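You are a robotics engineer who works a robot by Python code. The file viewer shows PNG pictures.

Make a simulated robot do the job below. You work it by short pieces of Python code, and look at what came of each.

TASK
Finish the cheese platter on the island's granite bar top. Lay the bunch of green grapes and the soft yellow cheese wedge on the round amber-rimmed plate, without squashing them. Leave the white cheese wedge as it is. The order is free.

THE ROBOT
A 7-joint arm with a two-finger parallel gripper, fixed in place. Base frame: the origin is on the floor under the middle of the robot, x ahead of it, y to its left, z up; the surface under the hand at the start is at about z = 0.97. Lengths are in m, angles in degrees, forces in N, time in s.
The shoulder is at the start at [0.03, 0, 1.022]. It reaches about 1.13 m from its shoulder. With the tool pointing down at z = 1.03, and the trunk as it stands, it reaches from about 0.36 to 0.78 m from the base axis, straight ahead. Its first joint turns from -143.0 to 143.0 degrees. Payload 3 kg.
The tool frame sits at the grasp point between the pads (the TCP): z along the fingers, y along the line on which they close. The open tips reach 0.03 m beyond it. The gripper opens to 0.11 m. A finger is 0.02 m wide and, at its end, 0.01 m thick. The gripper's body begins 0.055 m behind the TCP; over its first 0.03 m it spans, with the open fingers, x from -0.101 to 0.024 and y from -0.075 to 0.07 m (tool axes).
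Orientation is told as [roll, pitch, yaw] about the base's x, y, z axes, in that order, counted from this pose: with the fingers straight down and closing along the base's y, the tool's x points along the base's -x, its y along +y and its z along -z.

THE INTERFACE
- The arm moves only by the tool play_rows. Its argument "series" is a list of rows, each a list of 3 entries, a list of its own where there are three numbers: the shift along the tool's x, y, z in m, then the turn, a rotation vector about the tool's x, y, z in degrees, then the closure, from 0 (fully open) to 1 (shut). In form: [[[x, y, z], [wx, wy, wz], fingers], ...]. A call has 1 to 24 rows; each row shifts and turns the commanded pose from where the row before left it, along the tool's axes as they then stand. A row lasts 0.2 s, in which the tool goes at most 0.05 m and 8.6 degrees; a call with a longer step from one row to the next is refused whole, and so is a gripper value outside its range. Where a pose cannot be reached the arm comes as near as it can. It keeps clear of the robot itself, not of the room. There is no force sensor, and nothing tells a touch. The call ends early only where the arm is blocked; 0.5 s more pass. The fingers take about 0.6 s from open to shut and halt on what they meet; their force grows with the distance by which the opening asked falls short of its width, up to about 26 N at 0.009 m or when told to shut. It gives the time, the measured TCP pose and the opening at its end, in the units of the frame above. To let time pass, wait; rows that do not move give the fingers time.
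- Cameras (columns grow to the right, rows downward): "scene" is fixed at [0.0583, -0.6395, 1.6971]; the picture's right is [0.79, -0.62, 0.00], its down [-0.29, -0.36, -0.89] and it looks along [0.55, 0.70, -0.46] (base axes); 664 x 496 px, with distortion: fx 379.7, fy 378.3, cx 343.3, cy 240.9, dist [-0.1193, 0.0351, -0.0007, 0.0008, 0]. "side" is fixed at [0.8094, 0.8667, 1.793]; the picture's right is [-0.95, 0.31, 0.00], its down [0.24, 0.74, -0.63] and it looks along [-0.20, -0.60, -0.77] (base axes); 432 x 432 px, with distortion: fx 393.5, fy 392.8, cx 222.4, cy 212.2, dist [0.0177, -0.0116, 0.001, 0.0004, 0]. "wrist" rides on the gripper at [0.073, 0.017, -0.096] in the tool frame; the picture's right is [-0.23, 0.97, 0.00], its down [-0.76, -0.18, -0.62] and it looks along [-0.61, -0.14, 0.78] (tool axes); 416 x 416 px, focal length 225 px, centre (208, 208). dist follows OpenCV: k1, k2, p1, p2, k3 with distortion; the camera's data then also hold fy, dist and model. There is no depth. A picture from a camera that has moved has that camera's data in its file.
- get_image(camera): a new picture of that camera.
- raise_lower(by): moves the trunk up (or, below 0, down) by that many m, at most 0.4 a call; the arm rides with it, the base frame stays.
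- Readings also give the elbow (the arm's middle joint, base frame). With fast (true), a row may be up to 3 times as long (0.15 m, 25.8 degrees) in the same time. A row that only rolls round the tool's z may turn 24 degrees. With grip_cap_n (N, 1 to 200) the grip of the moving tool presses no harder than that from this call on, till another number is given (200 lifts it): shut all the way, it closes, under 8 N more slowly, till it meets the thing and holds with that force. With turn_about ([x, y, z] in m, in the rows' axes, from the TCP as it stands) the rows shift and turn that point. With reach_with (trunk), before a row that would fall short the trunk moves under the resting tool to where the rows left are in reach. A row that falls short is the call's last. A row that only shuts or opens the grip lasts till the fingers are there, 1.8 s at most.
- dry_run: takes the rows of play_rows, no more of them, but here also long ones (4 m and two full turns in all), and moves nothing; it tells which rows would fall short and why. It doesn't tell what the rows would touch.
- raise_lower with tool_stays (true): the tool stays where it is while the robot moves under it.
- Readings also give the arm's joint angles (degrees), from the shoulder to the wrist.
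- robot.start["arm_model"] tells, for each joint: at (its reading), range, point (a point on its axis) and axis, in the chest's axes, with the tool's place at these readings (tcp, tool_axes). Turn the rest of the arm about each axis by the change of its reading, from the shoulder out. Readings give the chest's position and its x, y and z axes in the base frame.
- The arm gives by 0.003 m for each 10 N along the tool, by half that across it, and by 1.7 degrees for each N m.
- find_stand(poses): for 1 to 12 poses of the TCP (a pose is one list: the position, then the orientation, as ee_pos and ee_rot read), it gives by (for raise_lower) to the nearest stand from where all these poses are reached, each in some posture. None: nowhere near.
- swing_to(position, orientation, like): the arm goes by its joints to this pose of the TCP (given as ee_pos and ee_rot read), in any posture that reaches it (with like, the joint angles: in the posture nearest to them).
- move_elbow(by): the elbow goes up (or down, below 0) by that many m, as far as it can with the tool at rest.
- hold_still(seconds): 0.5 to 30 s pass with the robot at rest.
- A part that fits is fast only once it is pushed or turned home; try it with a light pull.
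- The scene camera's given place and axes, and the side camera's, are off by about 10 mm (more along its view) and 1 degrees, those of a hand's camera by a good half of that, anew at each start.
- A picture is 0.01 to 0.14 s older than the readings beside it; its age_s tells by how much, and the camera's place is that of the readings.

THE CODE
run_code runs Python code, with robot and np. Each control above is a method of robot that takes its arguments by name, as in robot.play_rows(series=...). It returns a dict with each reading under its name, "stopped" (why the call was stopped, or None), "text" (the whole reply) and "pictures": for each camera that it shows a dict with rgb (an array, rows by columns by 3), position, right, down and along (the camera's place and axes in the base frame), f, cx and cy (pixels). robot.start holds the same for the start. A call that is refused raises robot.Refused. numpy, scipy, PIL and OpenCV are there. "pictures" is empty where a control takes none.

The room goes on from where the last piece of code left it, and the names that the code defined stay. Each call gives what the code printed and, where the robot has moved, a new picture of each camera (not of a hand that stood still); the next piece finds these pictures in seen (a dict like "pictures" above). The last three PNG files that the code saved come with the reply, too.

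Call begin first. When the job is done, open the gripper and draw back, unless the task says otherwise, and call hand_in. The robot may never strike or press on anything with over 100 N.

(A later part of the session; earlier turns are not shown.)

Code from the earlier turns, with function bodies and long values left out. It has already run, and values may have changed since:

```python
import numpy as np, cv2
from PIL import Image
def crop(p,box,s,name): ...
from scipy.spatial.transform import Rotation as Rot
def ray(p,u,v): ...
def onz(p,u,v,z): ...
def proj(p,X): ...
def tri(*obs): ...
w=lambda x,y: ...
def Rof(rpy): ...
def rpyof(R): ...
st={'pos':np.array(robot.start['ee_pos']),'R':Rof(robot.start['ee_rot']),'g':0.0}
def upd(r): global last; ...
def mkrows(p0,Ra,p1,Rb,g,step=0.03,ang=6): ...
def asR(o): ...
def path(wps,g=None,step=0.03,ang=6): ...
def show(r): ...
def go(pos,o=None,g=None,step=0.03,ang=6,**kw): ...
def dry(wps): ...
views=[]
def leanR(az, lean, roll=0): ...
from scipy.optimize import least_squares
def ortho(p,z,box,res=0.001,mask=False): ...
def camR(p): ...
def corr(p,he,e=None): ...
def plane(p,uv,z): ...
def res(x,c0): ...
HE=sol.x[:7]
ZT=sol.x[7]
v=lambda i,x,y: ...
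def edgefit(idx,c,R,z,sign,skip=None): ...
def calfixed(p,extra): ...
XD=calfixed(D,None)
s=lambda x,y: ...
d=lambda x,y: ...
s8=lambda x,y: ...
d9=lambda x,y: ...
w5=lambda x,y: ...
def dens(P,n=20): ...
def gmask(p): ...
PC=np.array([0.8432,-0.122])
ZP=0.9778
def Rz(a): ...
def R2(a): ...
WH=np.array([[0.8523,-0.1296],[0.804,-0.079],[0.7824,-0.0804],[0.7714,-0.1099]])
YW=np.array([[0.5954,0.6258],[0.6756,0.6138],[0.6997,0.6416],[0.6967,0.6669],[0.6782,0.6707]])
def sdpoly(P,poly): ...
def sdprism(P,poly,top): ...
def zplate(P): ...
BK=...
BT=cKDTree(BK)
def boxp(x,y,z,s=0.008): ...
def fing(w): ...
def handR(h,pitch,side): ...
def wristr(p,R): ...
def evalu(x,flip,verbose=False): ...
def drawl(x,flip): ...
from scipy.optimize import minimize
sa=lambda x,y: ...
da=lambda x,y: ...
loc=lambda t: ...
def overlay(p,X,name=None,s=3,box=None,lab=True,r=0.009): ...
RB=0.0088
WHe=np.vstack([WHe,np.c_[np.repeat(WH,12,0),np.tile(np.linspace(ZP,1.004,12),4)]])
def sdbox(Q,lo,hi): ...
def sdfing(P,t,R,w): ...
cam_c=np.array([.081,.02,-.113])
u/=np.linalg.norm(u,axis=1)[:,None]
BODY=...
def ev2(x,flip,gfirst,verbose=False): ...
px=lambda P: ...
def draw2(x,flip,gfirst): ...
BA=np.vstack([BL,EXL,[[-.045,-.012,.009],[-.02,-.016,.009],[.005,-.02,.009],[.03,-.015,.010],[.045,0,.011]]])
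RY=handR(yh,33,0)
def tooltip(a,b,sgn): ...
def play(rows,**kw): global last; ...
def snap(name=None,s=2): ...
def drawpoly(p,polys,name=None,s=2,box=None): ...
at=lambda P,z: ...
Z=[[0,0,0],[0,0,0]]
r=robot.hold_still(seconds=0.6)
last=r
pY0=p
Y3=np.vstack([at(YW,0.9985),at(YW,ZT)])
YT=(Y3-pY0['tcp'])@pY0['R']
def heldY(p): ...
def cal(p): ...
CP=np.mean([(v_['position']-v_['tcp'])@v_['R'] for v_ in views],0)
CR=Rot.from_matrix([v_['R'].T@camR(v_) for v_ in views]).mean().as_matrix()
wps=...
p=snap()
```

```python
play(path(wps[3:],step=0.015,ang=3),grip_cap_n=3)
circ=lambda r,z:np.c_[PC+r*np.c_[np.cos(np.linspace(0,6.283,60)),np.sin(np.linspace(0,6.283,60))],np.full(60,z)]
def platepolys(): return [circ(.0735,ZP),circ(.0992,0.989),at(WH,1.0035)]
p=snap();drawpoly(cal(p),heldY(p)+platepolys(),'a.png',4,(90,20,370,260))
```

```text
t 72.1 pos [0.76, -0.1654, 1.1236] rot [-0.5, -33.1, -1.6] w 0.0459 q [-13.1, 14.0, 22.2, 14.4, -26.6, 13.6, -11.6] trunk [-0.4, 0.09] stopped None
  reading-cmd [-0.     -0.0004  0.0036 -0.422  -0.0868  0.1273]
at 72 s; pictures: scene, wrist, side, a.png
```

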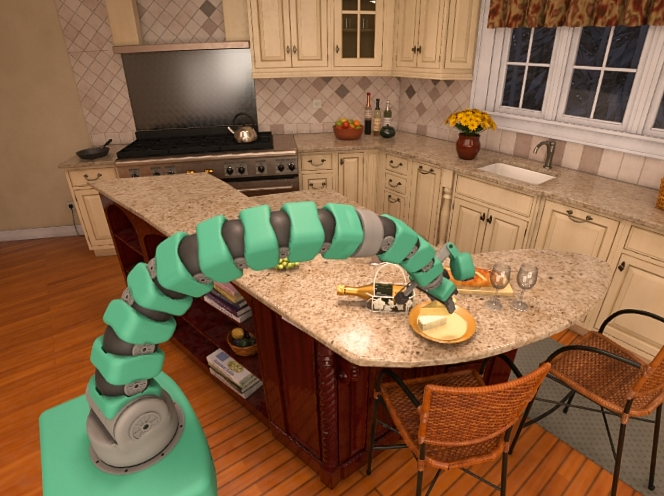

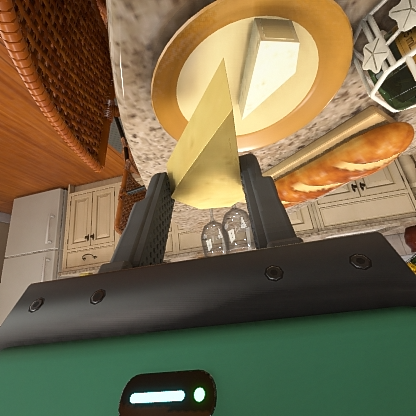

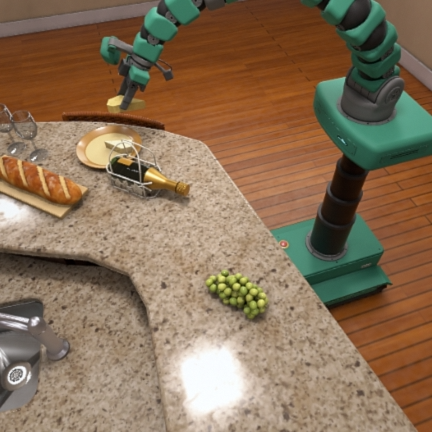

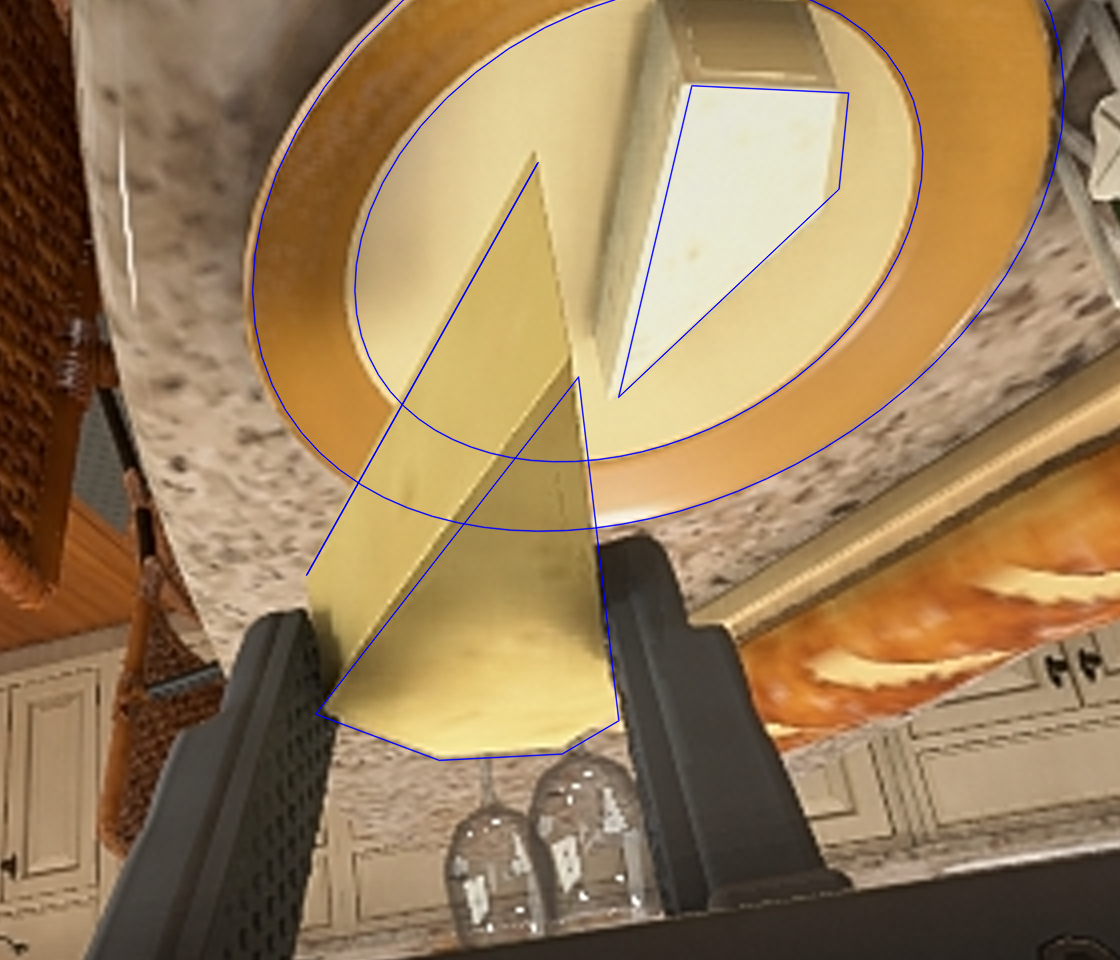

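```python
RP=handR(-2,33,0)
tP=np.r_[PC+[-0.005,-0.049]+R2(-2)@[-0.0126,0.0009],ZP+0.0382];print(tP)
play(path([(tP+[-0.01,0,0.06],RP),(tP+[0,0,0.03],RP)],step=0.008),grip_cap_n=3)
p=snap();drawpoly(cal(p),heldY(p)+platepolys(),'a.png',3,(60,0,416,260))
crop(robot.get_image(camera='scene')['pictures']['scene'],(380,260,500,355),8,'b.png')
```

```text
[ 0.8256 -0.1697  1.016 ]
t 75.1 pos [0.8252, -0.1694, 1.0473] rot [-0.4, -33.2, -1.5] w 0.0459 q [-16.1, 21.0, 21.6, 8.6, -5.7, 15.2, -24.1] trunk [-0.4, 0.09] stopped None
  reading-cmd [-0.0004  0.0003  0.0013 -0.341  -0.1897  0.2816]
at 75 s; pictures: scene, wrist, side, a.png, b.png
```

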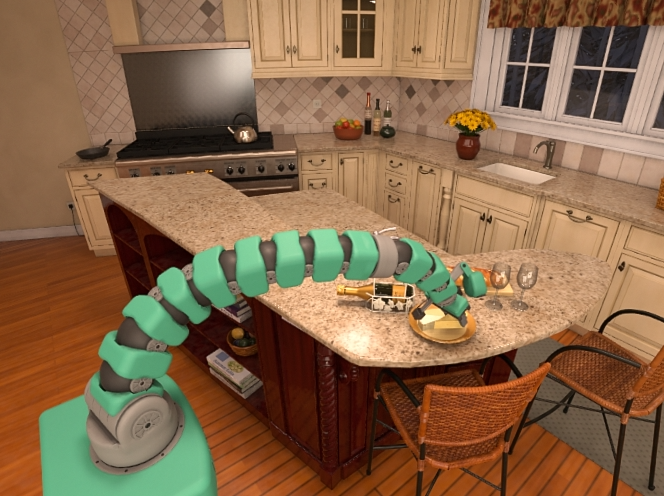

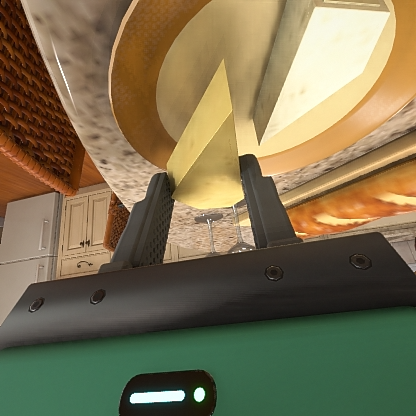

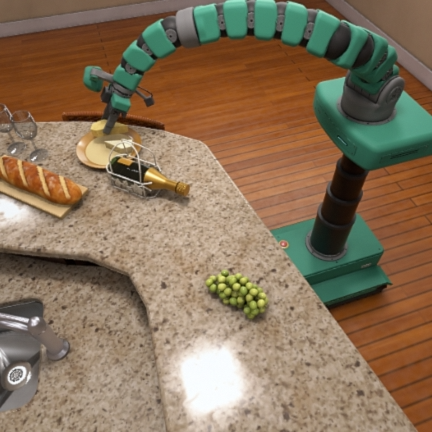

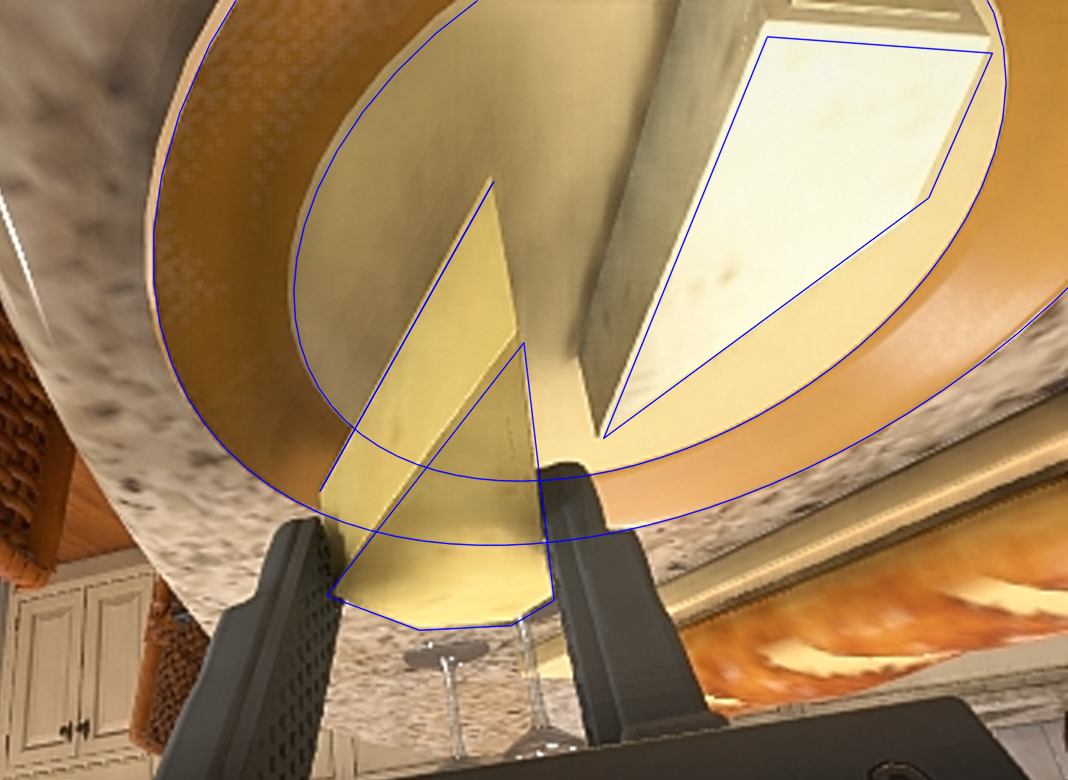

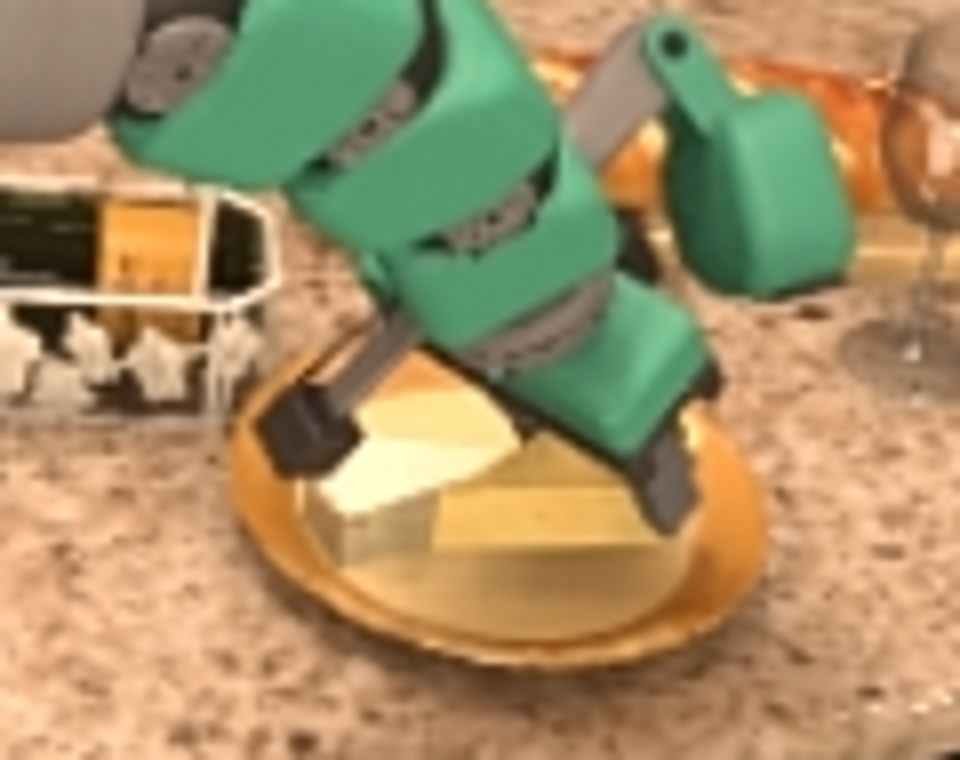

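```python
tP=tP+[-0.0005,-0.0007,0]
go(tP+[0,0,0.007],RP,step=0.004,grip_cap_n=3)
p=snap();drawpoly(cal(p),heldY(p)+platepolys(),'a.png',3,(60,0,416,260));pA=p
Rr,tr=Rof(last['ee_rot']),np.array(last['ee_pos'])
print('finger-white',sdfing(WHe,tr,Rr,0.046).min(),'wedge',(YT@Rr.T+tr)[5:]-[*PC,ZP])
```

```text
t 76.6 pos [0.8256, -0.1685, 1.0243] rot [-0.4, -33.2, -1.5] w 0.0459 q [-17.0, 21.6, 22.3, 8.6, -4.2, 14.6, -25.5] trunk [-0.4, 0.09] stopped None
  reading-cmd [ 0.0005  0.0019  0.0013 -0.341  -0.1897  0.2816]
finger-white 0.006854212970721062 wedge [[-0.0681 -0.0218  0.0082]
 [-0.0051 -0.0728  0.0084]
 [ 0.0298 -0.0611  0.0086]
 [ 0.04   -0.0377  0.0087]
 [ 0.026  -0.0251  0.0087]]
at 77 s; pictures: scene, wrist, side, a.png
```

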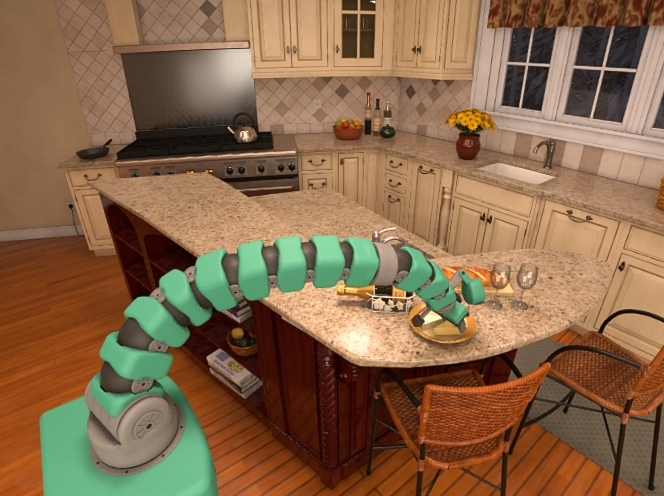

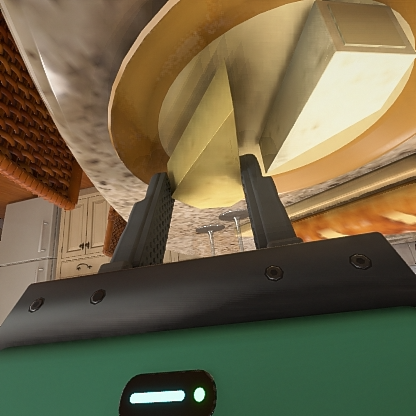

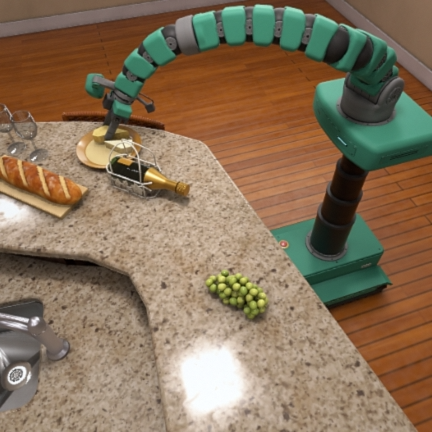

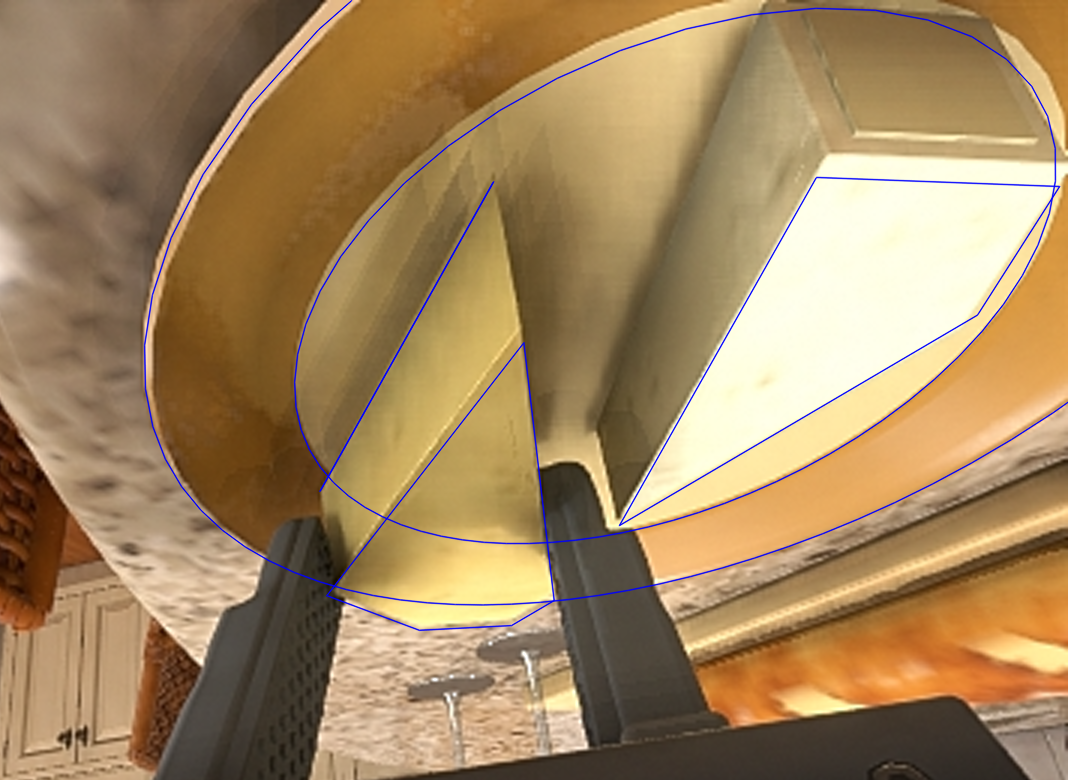

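```python
go(tP+[0,-0.0003,-0.001],RP,step=0.002,grip_cap_n=3)
p=snap();pB=p
Image.fromarray(np.hstack([drawpoly(cal(q),[],None,4,(130,20,300,220)) for q in(pA,pB)])).save('a.png')
Rr,tr=Rof(last['ee_rot']),np.array(last['ee_pos'])
print('finger-white',sdfing(WHe,tr,Rr,0.046).min(),'wedge',(YT@Rr.T+tr)[5:]-[*PC,ZP])
crop(robot.get_image(camera='scene')['pictures']['scene'],(400,290,490,355),10,'b.png')
```

```text
t 78.1 pos [0.8259, -0.1709, 1.0167] rot [-0.5, -33.2, -1.5] w 0.0459 q [-16.7, 21.8, 22.2, 8.7, -3.5, 14.3, -26.0] trunk [-0.4, 0.09] stopped None
  reading-cmd [ 0.0008 -0.0002  0.0017 -0.4248 -0.1871  0.2269]
finger-white 0.008759693537000051 wedge [[-0.0678 -0.0242  0.0006]
 [-0.0048 -0.0753  0.0008]
 [ 0.0301 -0.0636  0.001 ]
 [ 0.0403 -0.0402  0.0011]
 [ 0.0263 -0.0276  0.0011]]
at 78 s; pictures: scene, wrist, side, a.png, b.png
```

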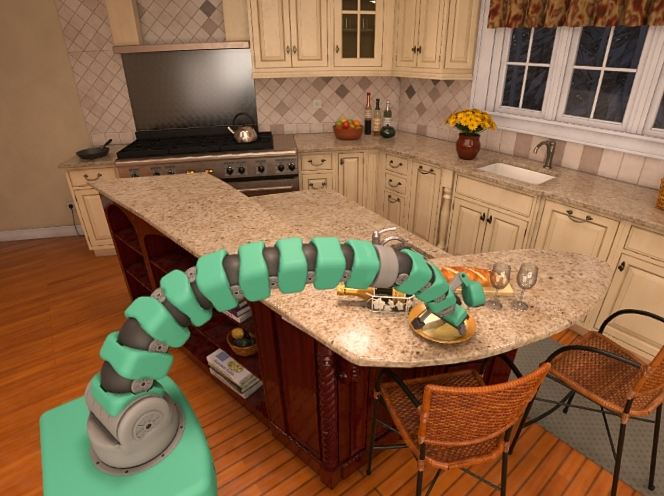

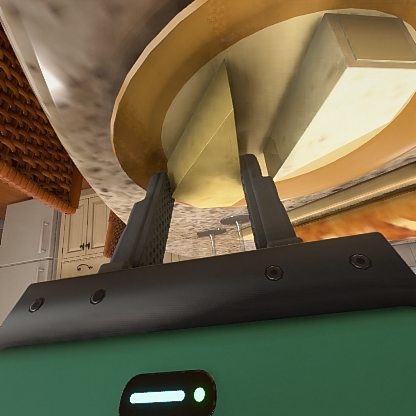

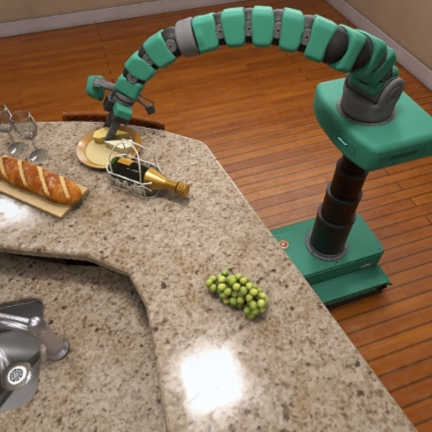

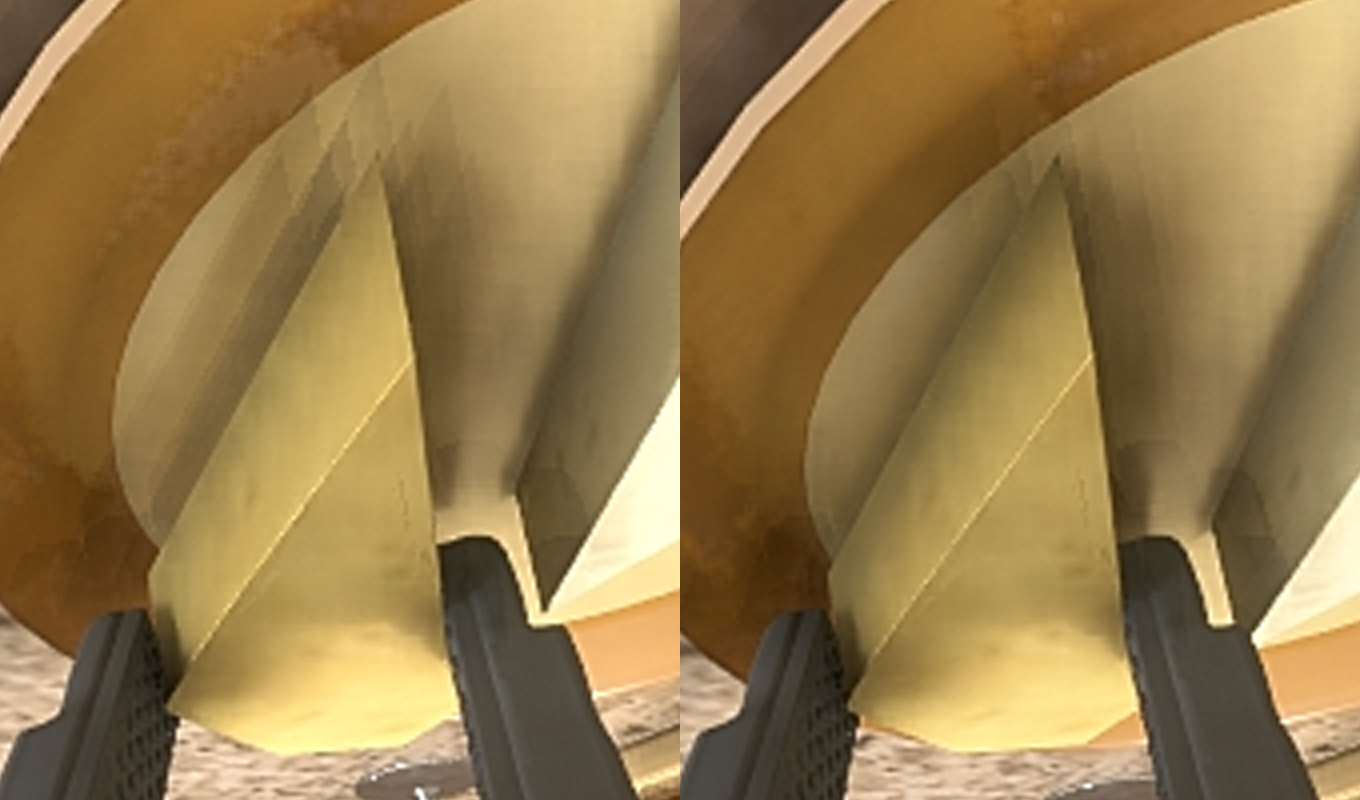

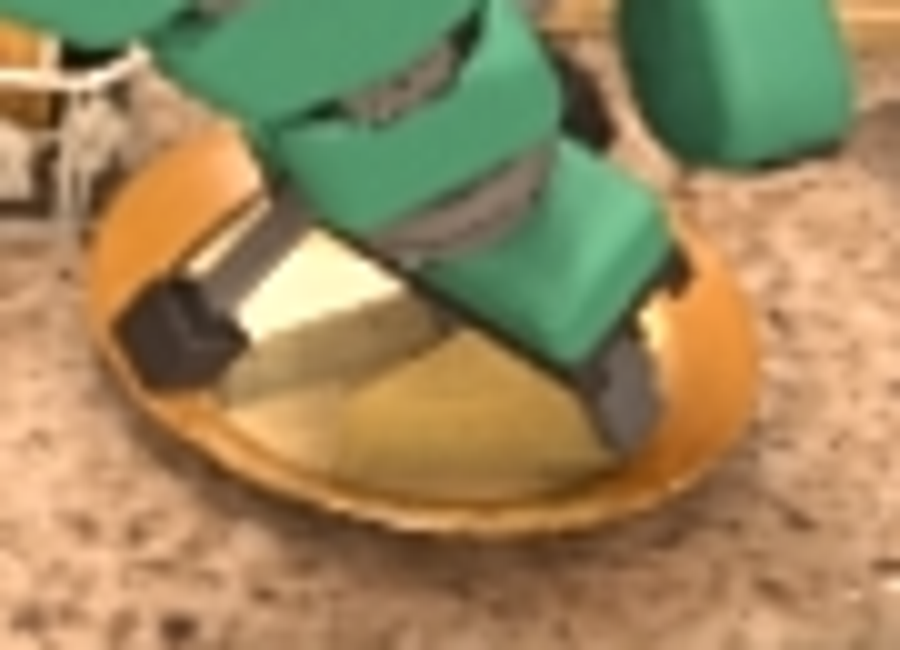

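```python
go(st['pos']+[0,0,-0.0007],step=0.002,grip_cap_n=3)
play([Z+[0.51]],grip_cap_n=3)
r=robot.hold_still(seconds=0.5);last=r;show(r)
p=snap();pC=p
Image.fromarray(np.hstack([drawpoly(cal(q),[],None,4,(130,20,300,220)) for q in(pB,pC)])).save('a.png')
```

```text
t 78.5 pos [0.8247, -0.1702, 1.015] rot [-0.5, -33.2, -1.5] w 0.0459 q [-16.7, 21.8, 22.3, 8.7, -3.6, 14.2, -26.0] trunk [-0.4, 0.09] stopped None
  reading-cmd [-0.0004  0.0005  0.0007 -0.4248 -0.1871  0.2269]
t 79.0 pos [0.8257, -0.1702, 1.0163] rot [-0.5, -33.2, -1.5] w 0.0537 q [-16.8, 21.8, 22.3, 8.7, -3.6, 14.3, -25.9] trunk [-0.4, 0.09] stopped None
  reading-cmd [ 0.0006  0.0005  0.002  -0.4248 -0.1871  0.2269]
t 79.5 pos [0.8257, -0.1702, 1.0162] rot [-0.5, -33.2, -1.5] w 0.0537 q [-16.8, 21.8, 22.3, 8.7, -3.6, 14.3, -25.9] trunk [-0.4, 0.09] stopped None
at 80 s; pictures: scene, wrist, side, a.png
```

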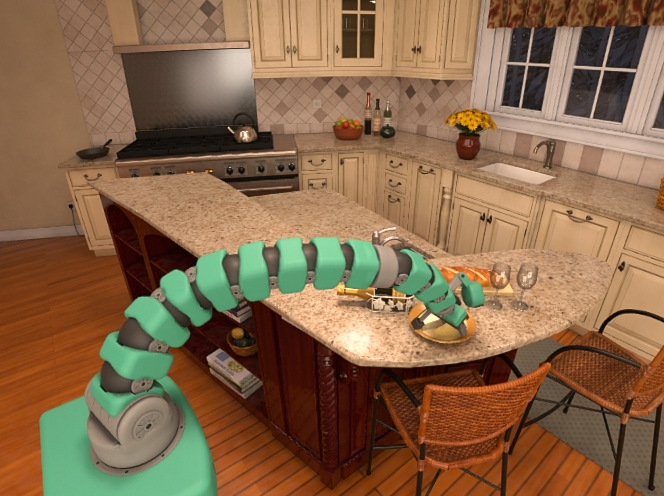

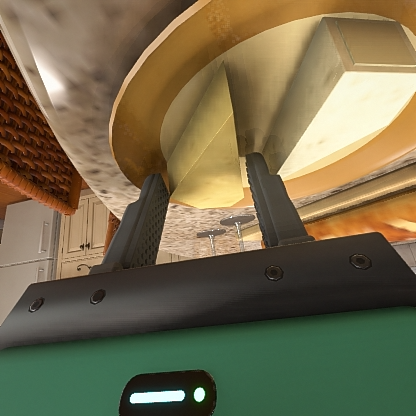

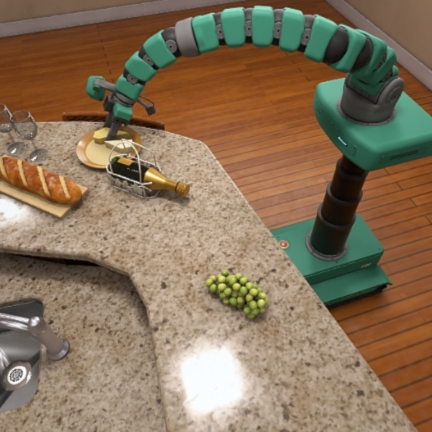

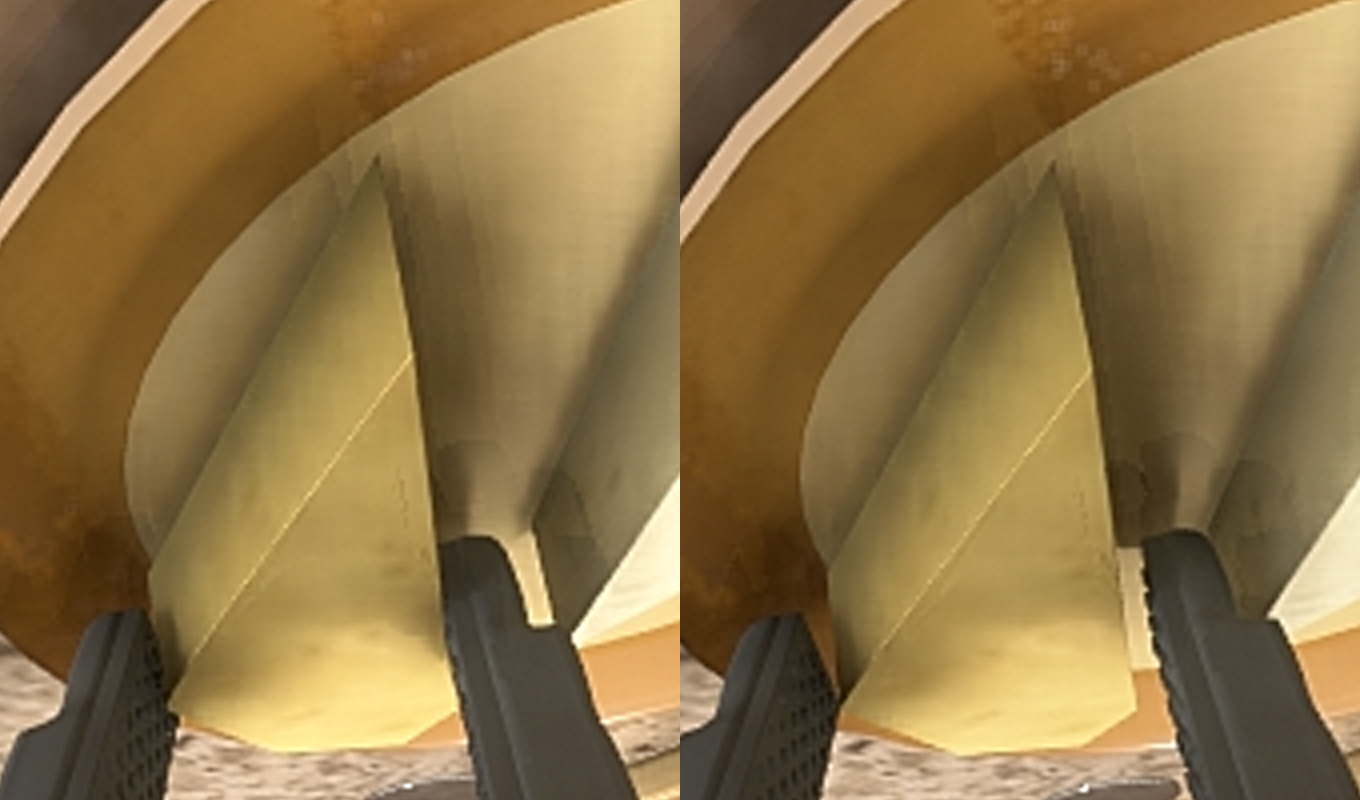

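```python
p0_=st['pos'].copy()
play(path([(p0_+[-0.002,-0.0008,0.006],RP),(p0_+[-0.012,-0.0008,0.035],RP)],step=0.004))
play(path([([0.78,-0.16,1.10],handR(-5,25,0)),([0.76,-0.14,1.13],handR(-10,14,0))],step=0.012,ang=3))
p=snap();drawpoly(cal(p),platepolys(),'a.png',4,(120,0,360,240));pP1=p
```

```text
t 81.9 pos [0.8114, -0.1688, 1.0494] rot [-0.4, -33.2, -1.6] w 0.0537 q [-17.2, 19.8, 22.9, 9.7, -9.8, 14.5, -23.1] trunk [-0.4, 0.09] stopped None
  reading-cmd [-0.0017  0.0027  0.0001 -0.3412 -0.1894  0.1816]
t 84.6 pos [0.76, -0.1404, 1.1316] rot [0.1, -14.3, -10.0] w 0.0537 q [-20.5, 19.9, 20.0, 4.0, -16.8, 27.8, -8.2] trunk [-0.4, 0.09] stopped None
  reading-cmd [-0.     -0.0004  0.0016  0.0434 -0.3123  0.0244]
at 85 s; pictures: scene, wrist, side, a.png
```

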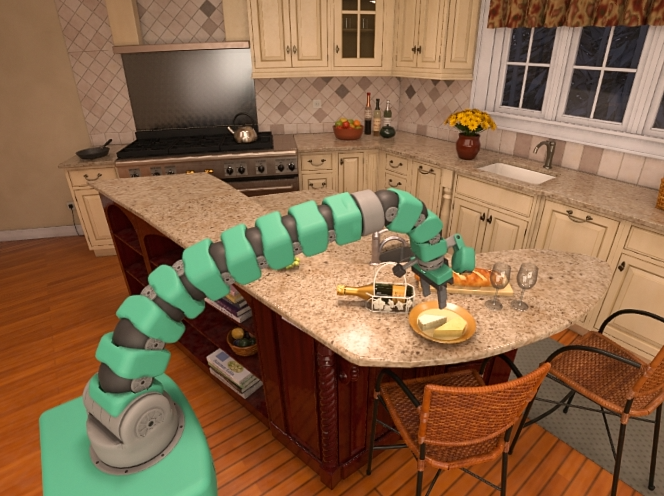

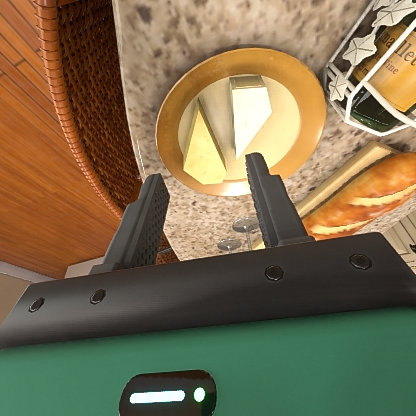

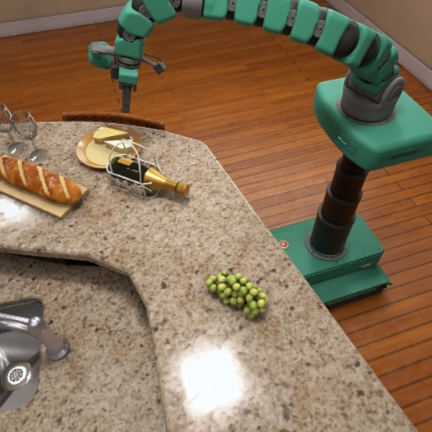

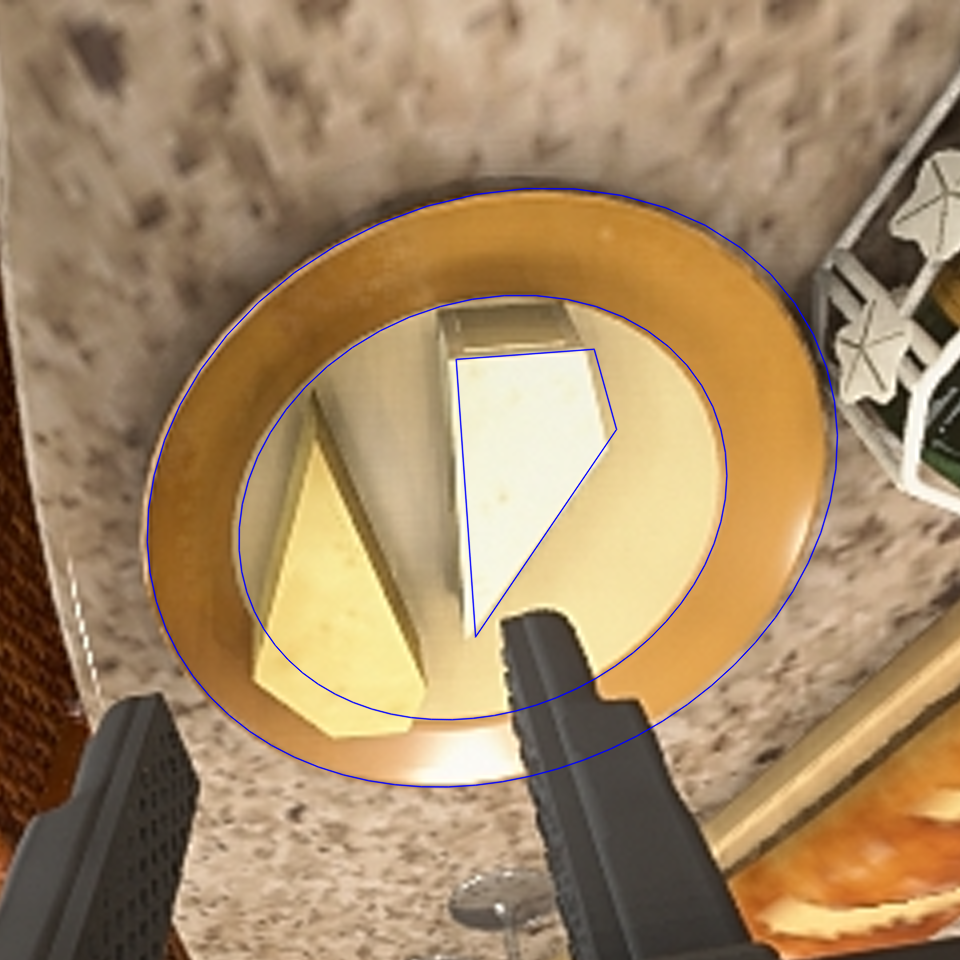

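```python
q=cal(pP1);f4=lambda x,y:(120+x/4-.375,y/4-.375)
wn=np.array([onz(q,*f4(*a),1.0035)[:2] for a in((469,638),(611,428),(588,349),(452,359))]);off=(wn-WH).mean(0);print('white off',wn-WH)
YP=np.array([onz(q,*f4(*a),1.0038)[:2] for a in((318,437),(254,680),(334,739),(408,733),(426,690))])-off;print(YP-PC)
obsB={0:(115,140),2:(162,127),1:(127,189),5:(203,166),10:(249,174),4:(184,220),3:(160,251),9:(230,248),16:(265,231),17:(308,240),15:(278,279),8:(219,298),12:(219,331),14:(270,332),18:(302,312),19:(312,277),29:(319,331),28:(321,360)}
obsA={17:(425,318),10:(369,349),2:(349,379),0:(355,405),29:(516,322),28:(547,327),26:(571,354),25:(582,383),14:(478,383),20:(513,385),21:(545,392),18:(474,349),15:(440,358),19:(456,321)}
vA,vB=cal(views[13]),cal(views[14])
def gT(x,L=None):
    L=BA if L is None else L
    return L@(Rz(x[3])@Rot.from_euler('xy',x[4:6],degrees=True).as_matrix()).T+x[:3]
def fitg(obs,x0):
    f=lambda x:np.concatenate([(proj(p,gT(x)[list(o)])-(np.array(list(o.values()))/s_+.5/s_-.5)).ravel() for p,o,s_ in obs])
    s_=least_squares(f,x0,loss='soft_l1',x_scale=[.001]*3+[1]*3);print(s_.x,np.abs(s_.fun).mean());return s_.x
GX=fitg([(vA,obsA,2),(vB,obsB,2)],[0.638,0.477,ZT,-49,0,0])
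Image.fromarray(np.hstack([overlay(vB,gT(GX),s=5,box=(30,40,180,220)),overlay(cal(views[15]),gT(GX),s=5,box=(0,0,150,180))])).save('a.png')
```

```text
white off [[-0.0002 -0.0019]
 [-0.0008 -0.0011]
 [-0.0005 -0.0012]
 [-0.0003 -0.0008]]
[[-0.0677 -0.0228]
 [-0.0041 -0.0741]
 [ 0.0315 -0.0626]
 [ 0.04   -0.0391]
 [ 0.0238 -0.027 ]]
[  0.642    0.475    0.9624 -49.859   -2.7384  -5.6893] 3.3950187604994104
at 85 s; pictures: a.png
```

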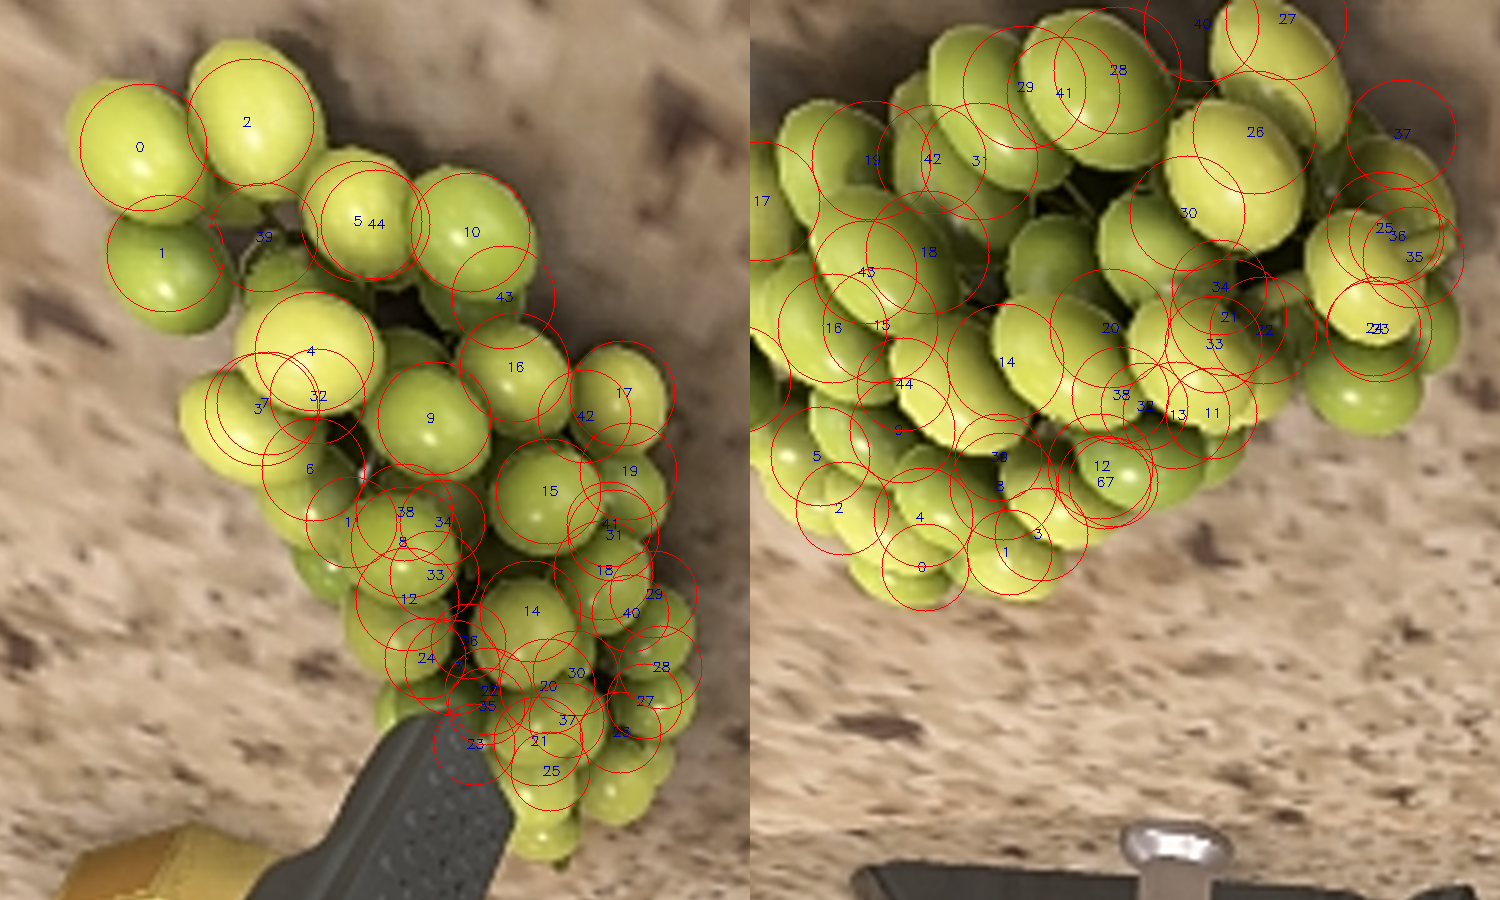

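```python
obsC={28:(139,35),29:(98,44),26:(194,70),25:(244,111),21:(177,146),20:(127,145),14:(84,153),30:(166,98),23:(245,154),13:(156,185),18:(52,102),19:(34,63)}
vC=cal(views[15])
GA=fitg([(vA,obsA,2)],[0.638,0.477,ZT,-49,0,0]);fitg([(vB,obsB,2)],[0.638,0.477,ZT,-49,0,0]);fitg([(vC,obsC,2)],[0.638,0.477,ZT,-49,0,0])
GX=fitg([(vC,obsC,2),(vB,obsB,2)],[0.638,0.477,ZT,-49,0,0])
Image.fromarray(np.hstack([overlay(vB,gT(GX),s=5,box=(30,40,180,220)),overlay(vC,gT(GX),s=5,box=(0,0,150,180))])).save('a.png')
overlay(corr(seen['side'],XD),gT(GX),'b.png',s=10,box=(195,260,280,330));
```

```text
[  0.6306   0.4628   0.9731 -50.3756   1.7031   1.2699] 0.4656685948291316
[  0.6407   0.4791   0.9711 -49.6841   1.3702   1.687 ] 0.7057557642464114
[  0.6353   0.4765   0.9733 -51.3983  -0.5636   0.3542] 0.7411450628085264
[  0.6399   0.4776   0.9704 -48.7761   0.7566   0.5022] 1.2029323313655782
at 85 s; pictures: a.png, b.png
```

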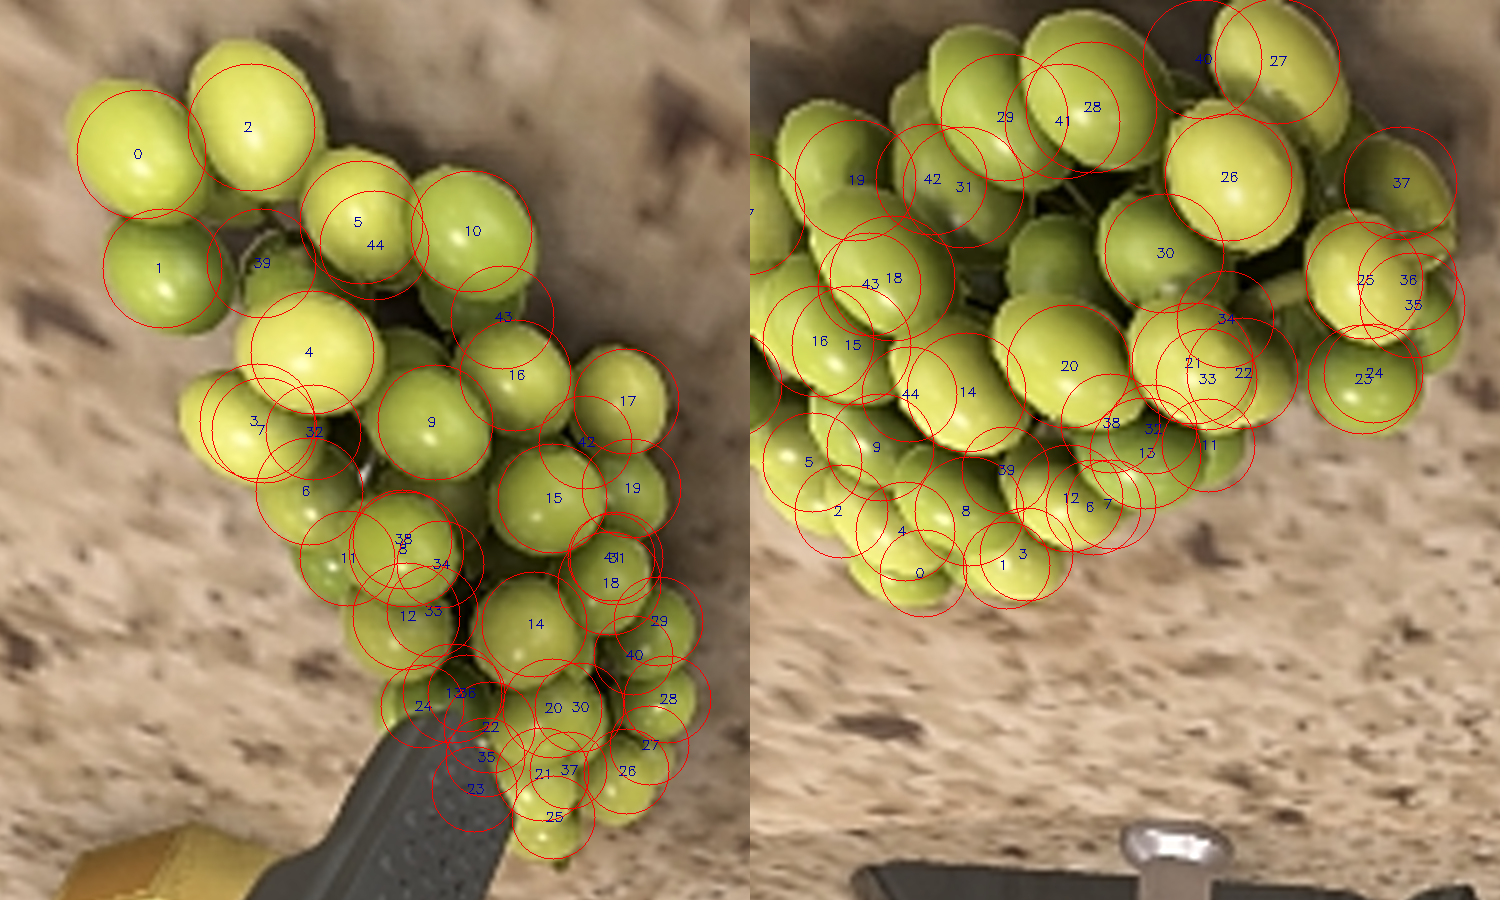

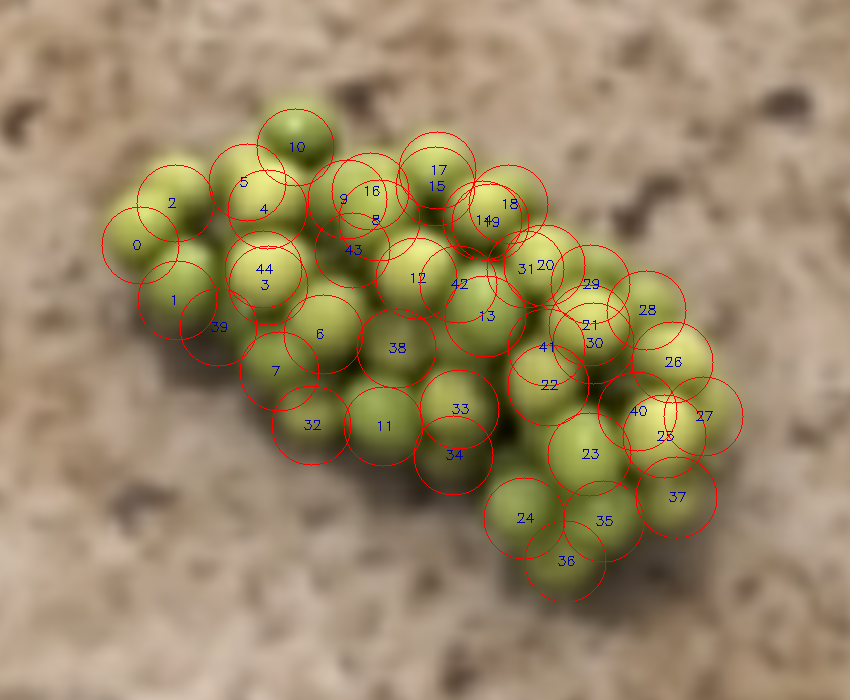

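```python
GX=np.array([0.639,0.4775,ZT,-50,0,0.])
YPe=np.c_[dens(np.vstack([YP,YP[:1]]),30),np.full(150,1.004)]
COM=np.array([-0.002,0,0.029])
def zsurf(P):  # centre height of a berry resting on the plate
    r=np.linalg.norm(P[:,:2]-PC,axis=1);return ZP+np.maximum(0.009,(r-0.0735)*0.46+0.009*1.1)
def settle(xy,h):
    def f(a):
        R=Rz(h)@Rot.from_euler('xy',a,degrees=True).as_matrix();B_=BA@R.T+[*xy,0];dz=(zsurf(B_)-B_[:,2]).max();return dz+(R@COM)[2]+1e-6*(a@a),dz
    r_=minimize(lambda a:f(a)[0],[0,0],method='Nelder-Mead',options=dict(xatol=.1,fatol=1e-5,initial_simplex=[[0,0],[3,0],[0,3]]));return np.array([*xy,f(r_.x)[1],h,*r_.x])
def gR(x): return Rz(x[3])@Rot.from_euler('xy',x[4:6],degrees=True).as_matrix()
def grasp(pitch,side,yaw=184,past=0.007,sh=-0.0035):
    R=handR(yaw,pitch,side);c=(BA[11]+BA[19])/2+[sh,0,0]
    return c-(0.03-past)*R[:,2],R
def ev3(x,verbose=False,side=-4):
    g=settle(PC+x[:2],x[2]+180);g[4]-=x[4];Rg=gR(g);B_=BA@Rg.T+[*g[:2],0];g[2]=(zsurf(B_)-B_[:,2]).max();Bw=gT(g)
    t,R=grasp(x[3],side);t=Rg@t+g[:3];R=Rg@R;Fg=fing(0.080)@R.T+t
    c=dict(gw=sdprism(Bw,WH,1.004).min()-RB,gy=sdprism(Bw,YP,1.004).min()-RB,grim=0.106-RB-np.linalg.norm(Bw[:,:2]-PC,axis=1).max(),
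      fgw=sdfing(WHe,t,R,.08).min(),fgy=sdfing(YPe,t,R,.08).min(),fgp=(Fg[:,2]-zplate(Fg)).min(),bg=BT.query(np.vstack([BODY@R.T+t,Fg]))[0].min()/5,rg=0.005+(0.762-wristr(t,R))/2)
    if verbose: print(x,g,{k:round(float(v),4) for k,v in c.items()},t,rpyof(R));return Bw,Fg,t,R,g
    a=np.array(list(c.values()));return 0.0007*np.log(np.exp(-a/0.0007).sum())+abs(x[4])*1e-4+max(0,x[4]-4)*1e-3+0.05*np.linalg.norm(x[:2])
def draw3(x):
    Bw,Fg,t,R,g=ev3(x,True);im=np.full((420,540,3),255,np.uint8)
    for r_ in(.0735,.1):cv2.circle(im,tuple(px(PC[None])[0].tolist()),int(r_*1500),(230,150,40),1)
    for P_,c in((WH,(0,0,0)),(YP,(200,180,0))):cv2.polylines(im,[px(P_)],True,c,2)
    for q,b in zip(px(Bw),BA):cv2.circle(im,tuple(q.tolist()),13,(0,170,0) if b[2]>.015 else (0,60,0),1 if b[2]>.015 else 2)
    for P_,c in((BK,(255,0,0)),(Fg[Fg[:,2]<1.01],(0,0,200)),((cam_c+.022*u)@R.T+t,(100,100,100))):
        for q in px(P_):cv2.circle(im,tuple(q.tolist()),1,c,-1)
    return im
ims=[];S3=[];s5=np.array([.005,.005,5,5,2])
for x0_ in([0.028,0.048,-28,20,2],[0.036,0.04,-40,15,2],[0.042,0.02,-45,15,2]):
    x=np.array(x0_,float)
    for rep in range(2):
        r_=minimize(lambda u_:ev3(x+u_*s5),np.zeros(5),method='Nelder-Mead',options=dict(maxfev=200,initial_simplex=np.vstack([np.zeros(5),0.6*np.eye(5)])));x=x+r_.x*s5
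    print(r_.fun);S3.append(x);ims.append(draw3(x))
Image.fromarray(np.hstack(ims)).save('a.png')
```

```text
-0.00023610561717763486
[  0.0316   0.0503 -28.8307  22.7034   2.595 ] [  0.8748  -0.0717   0.982  151.1693  -6.5957   3.2998] {'gw': 0.0047, 'gy': 0.0304, 'grim': 0.0046, 'fgw': 0.0049, 'fgy': 0.0252, 'fgp': 0.007, 'bg': 0.0039, 'rg': 0.0181} [ 0.8658 -0.0699  1.0267] [  2.6198 -26.4337 -25.8617]
-0.000266540190957103
[  0.0323   0.0506 -29.432   23.4195   3.8466] [  0.8755  -0.0714   0.9828 150.568   -8.191    3.2718] {'gw': 0.0053, 'gy': 0.0301, 'grim': 0.0048, 'fgw': 0.0047, 'fgy': 0.0252, 'fgp': 0.0087, 'bg': 0.0042, 'rg': 0.0206} [ 0.8657 -0.0705  1.0273] [  4.4262 -27.1924 -27.2257]
0.0021601396436606406
[  0.0424   0.0213 -38.4874  23.8626  -0.3252] [  0.8856  -0.1007   0.9798 141.5126  -0.5923   4.8724] {'gw': 0.003, 'gy': 0.0096, 'grim': 0.0019, 'fgw': 0.0016, 'fgy': 0.002, 'fgp': 0.0018, 'bg': 0.0007, 'rg': 0.0051} [ 0.8787 -0.0928  1.0241] [ -4.2607 -28.7081 -32.7443]
at 85 s; pictures: a.png
```

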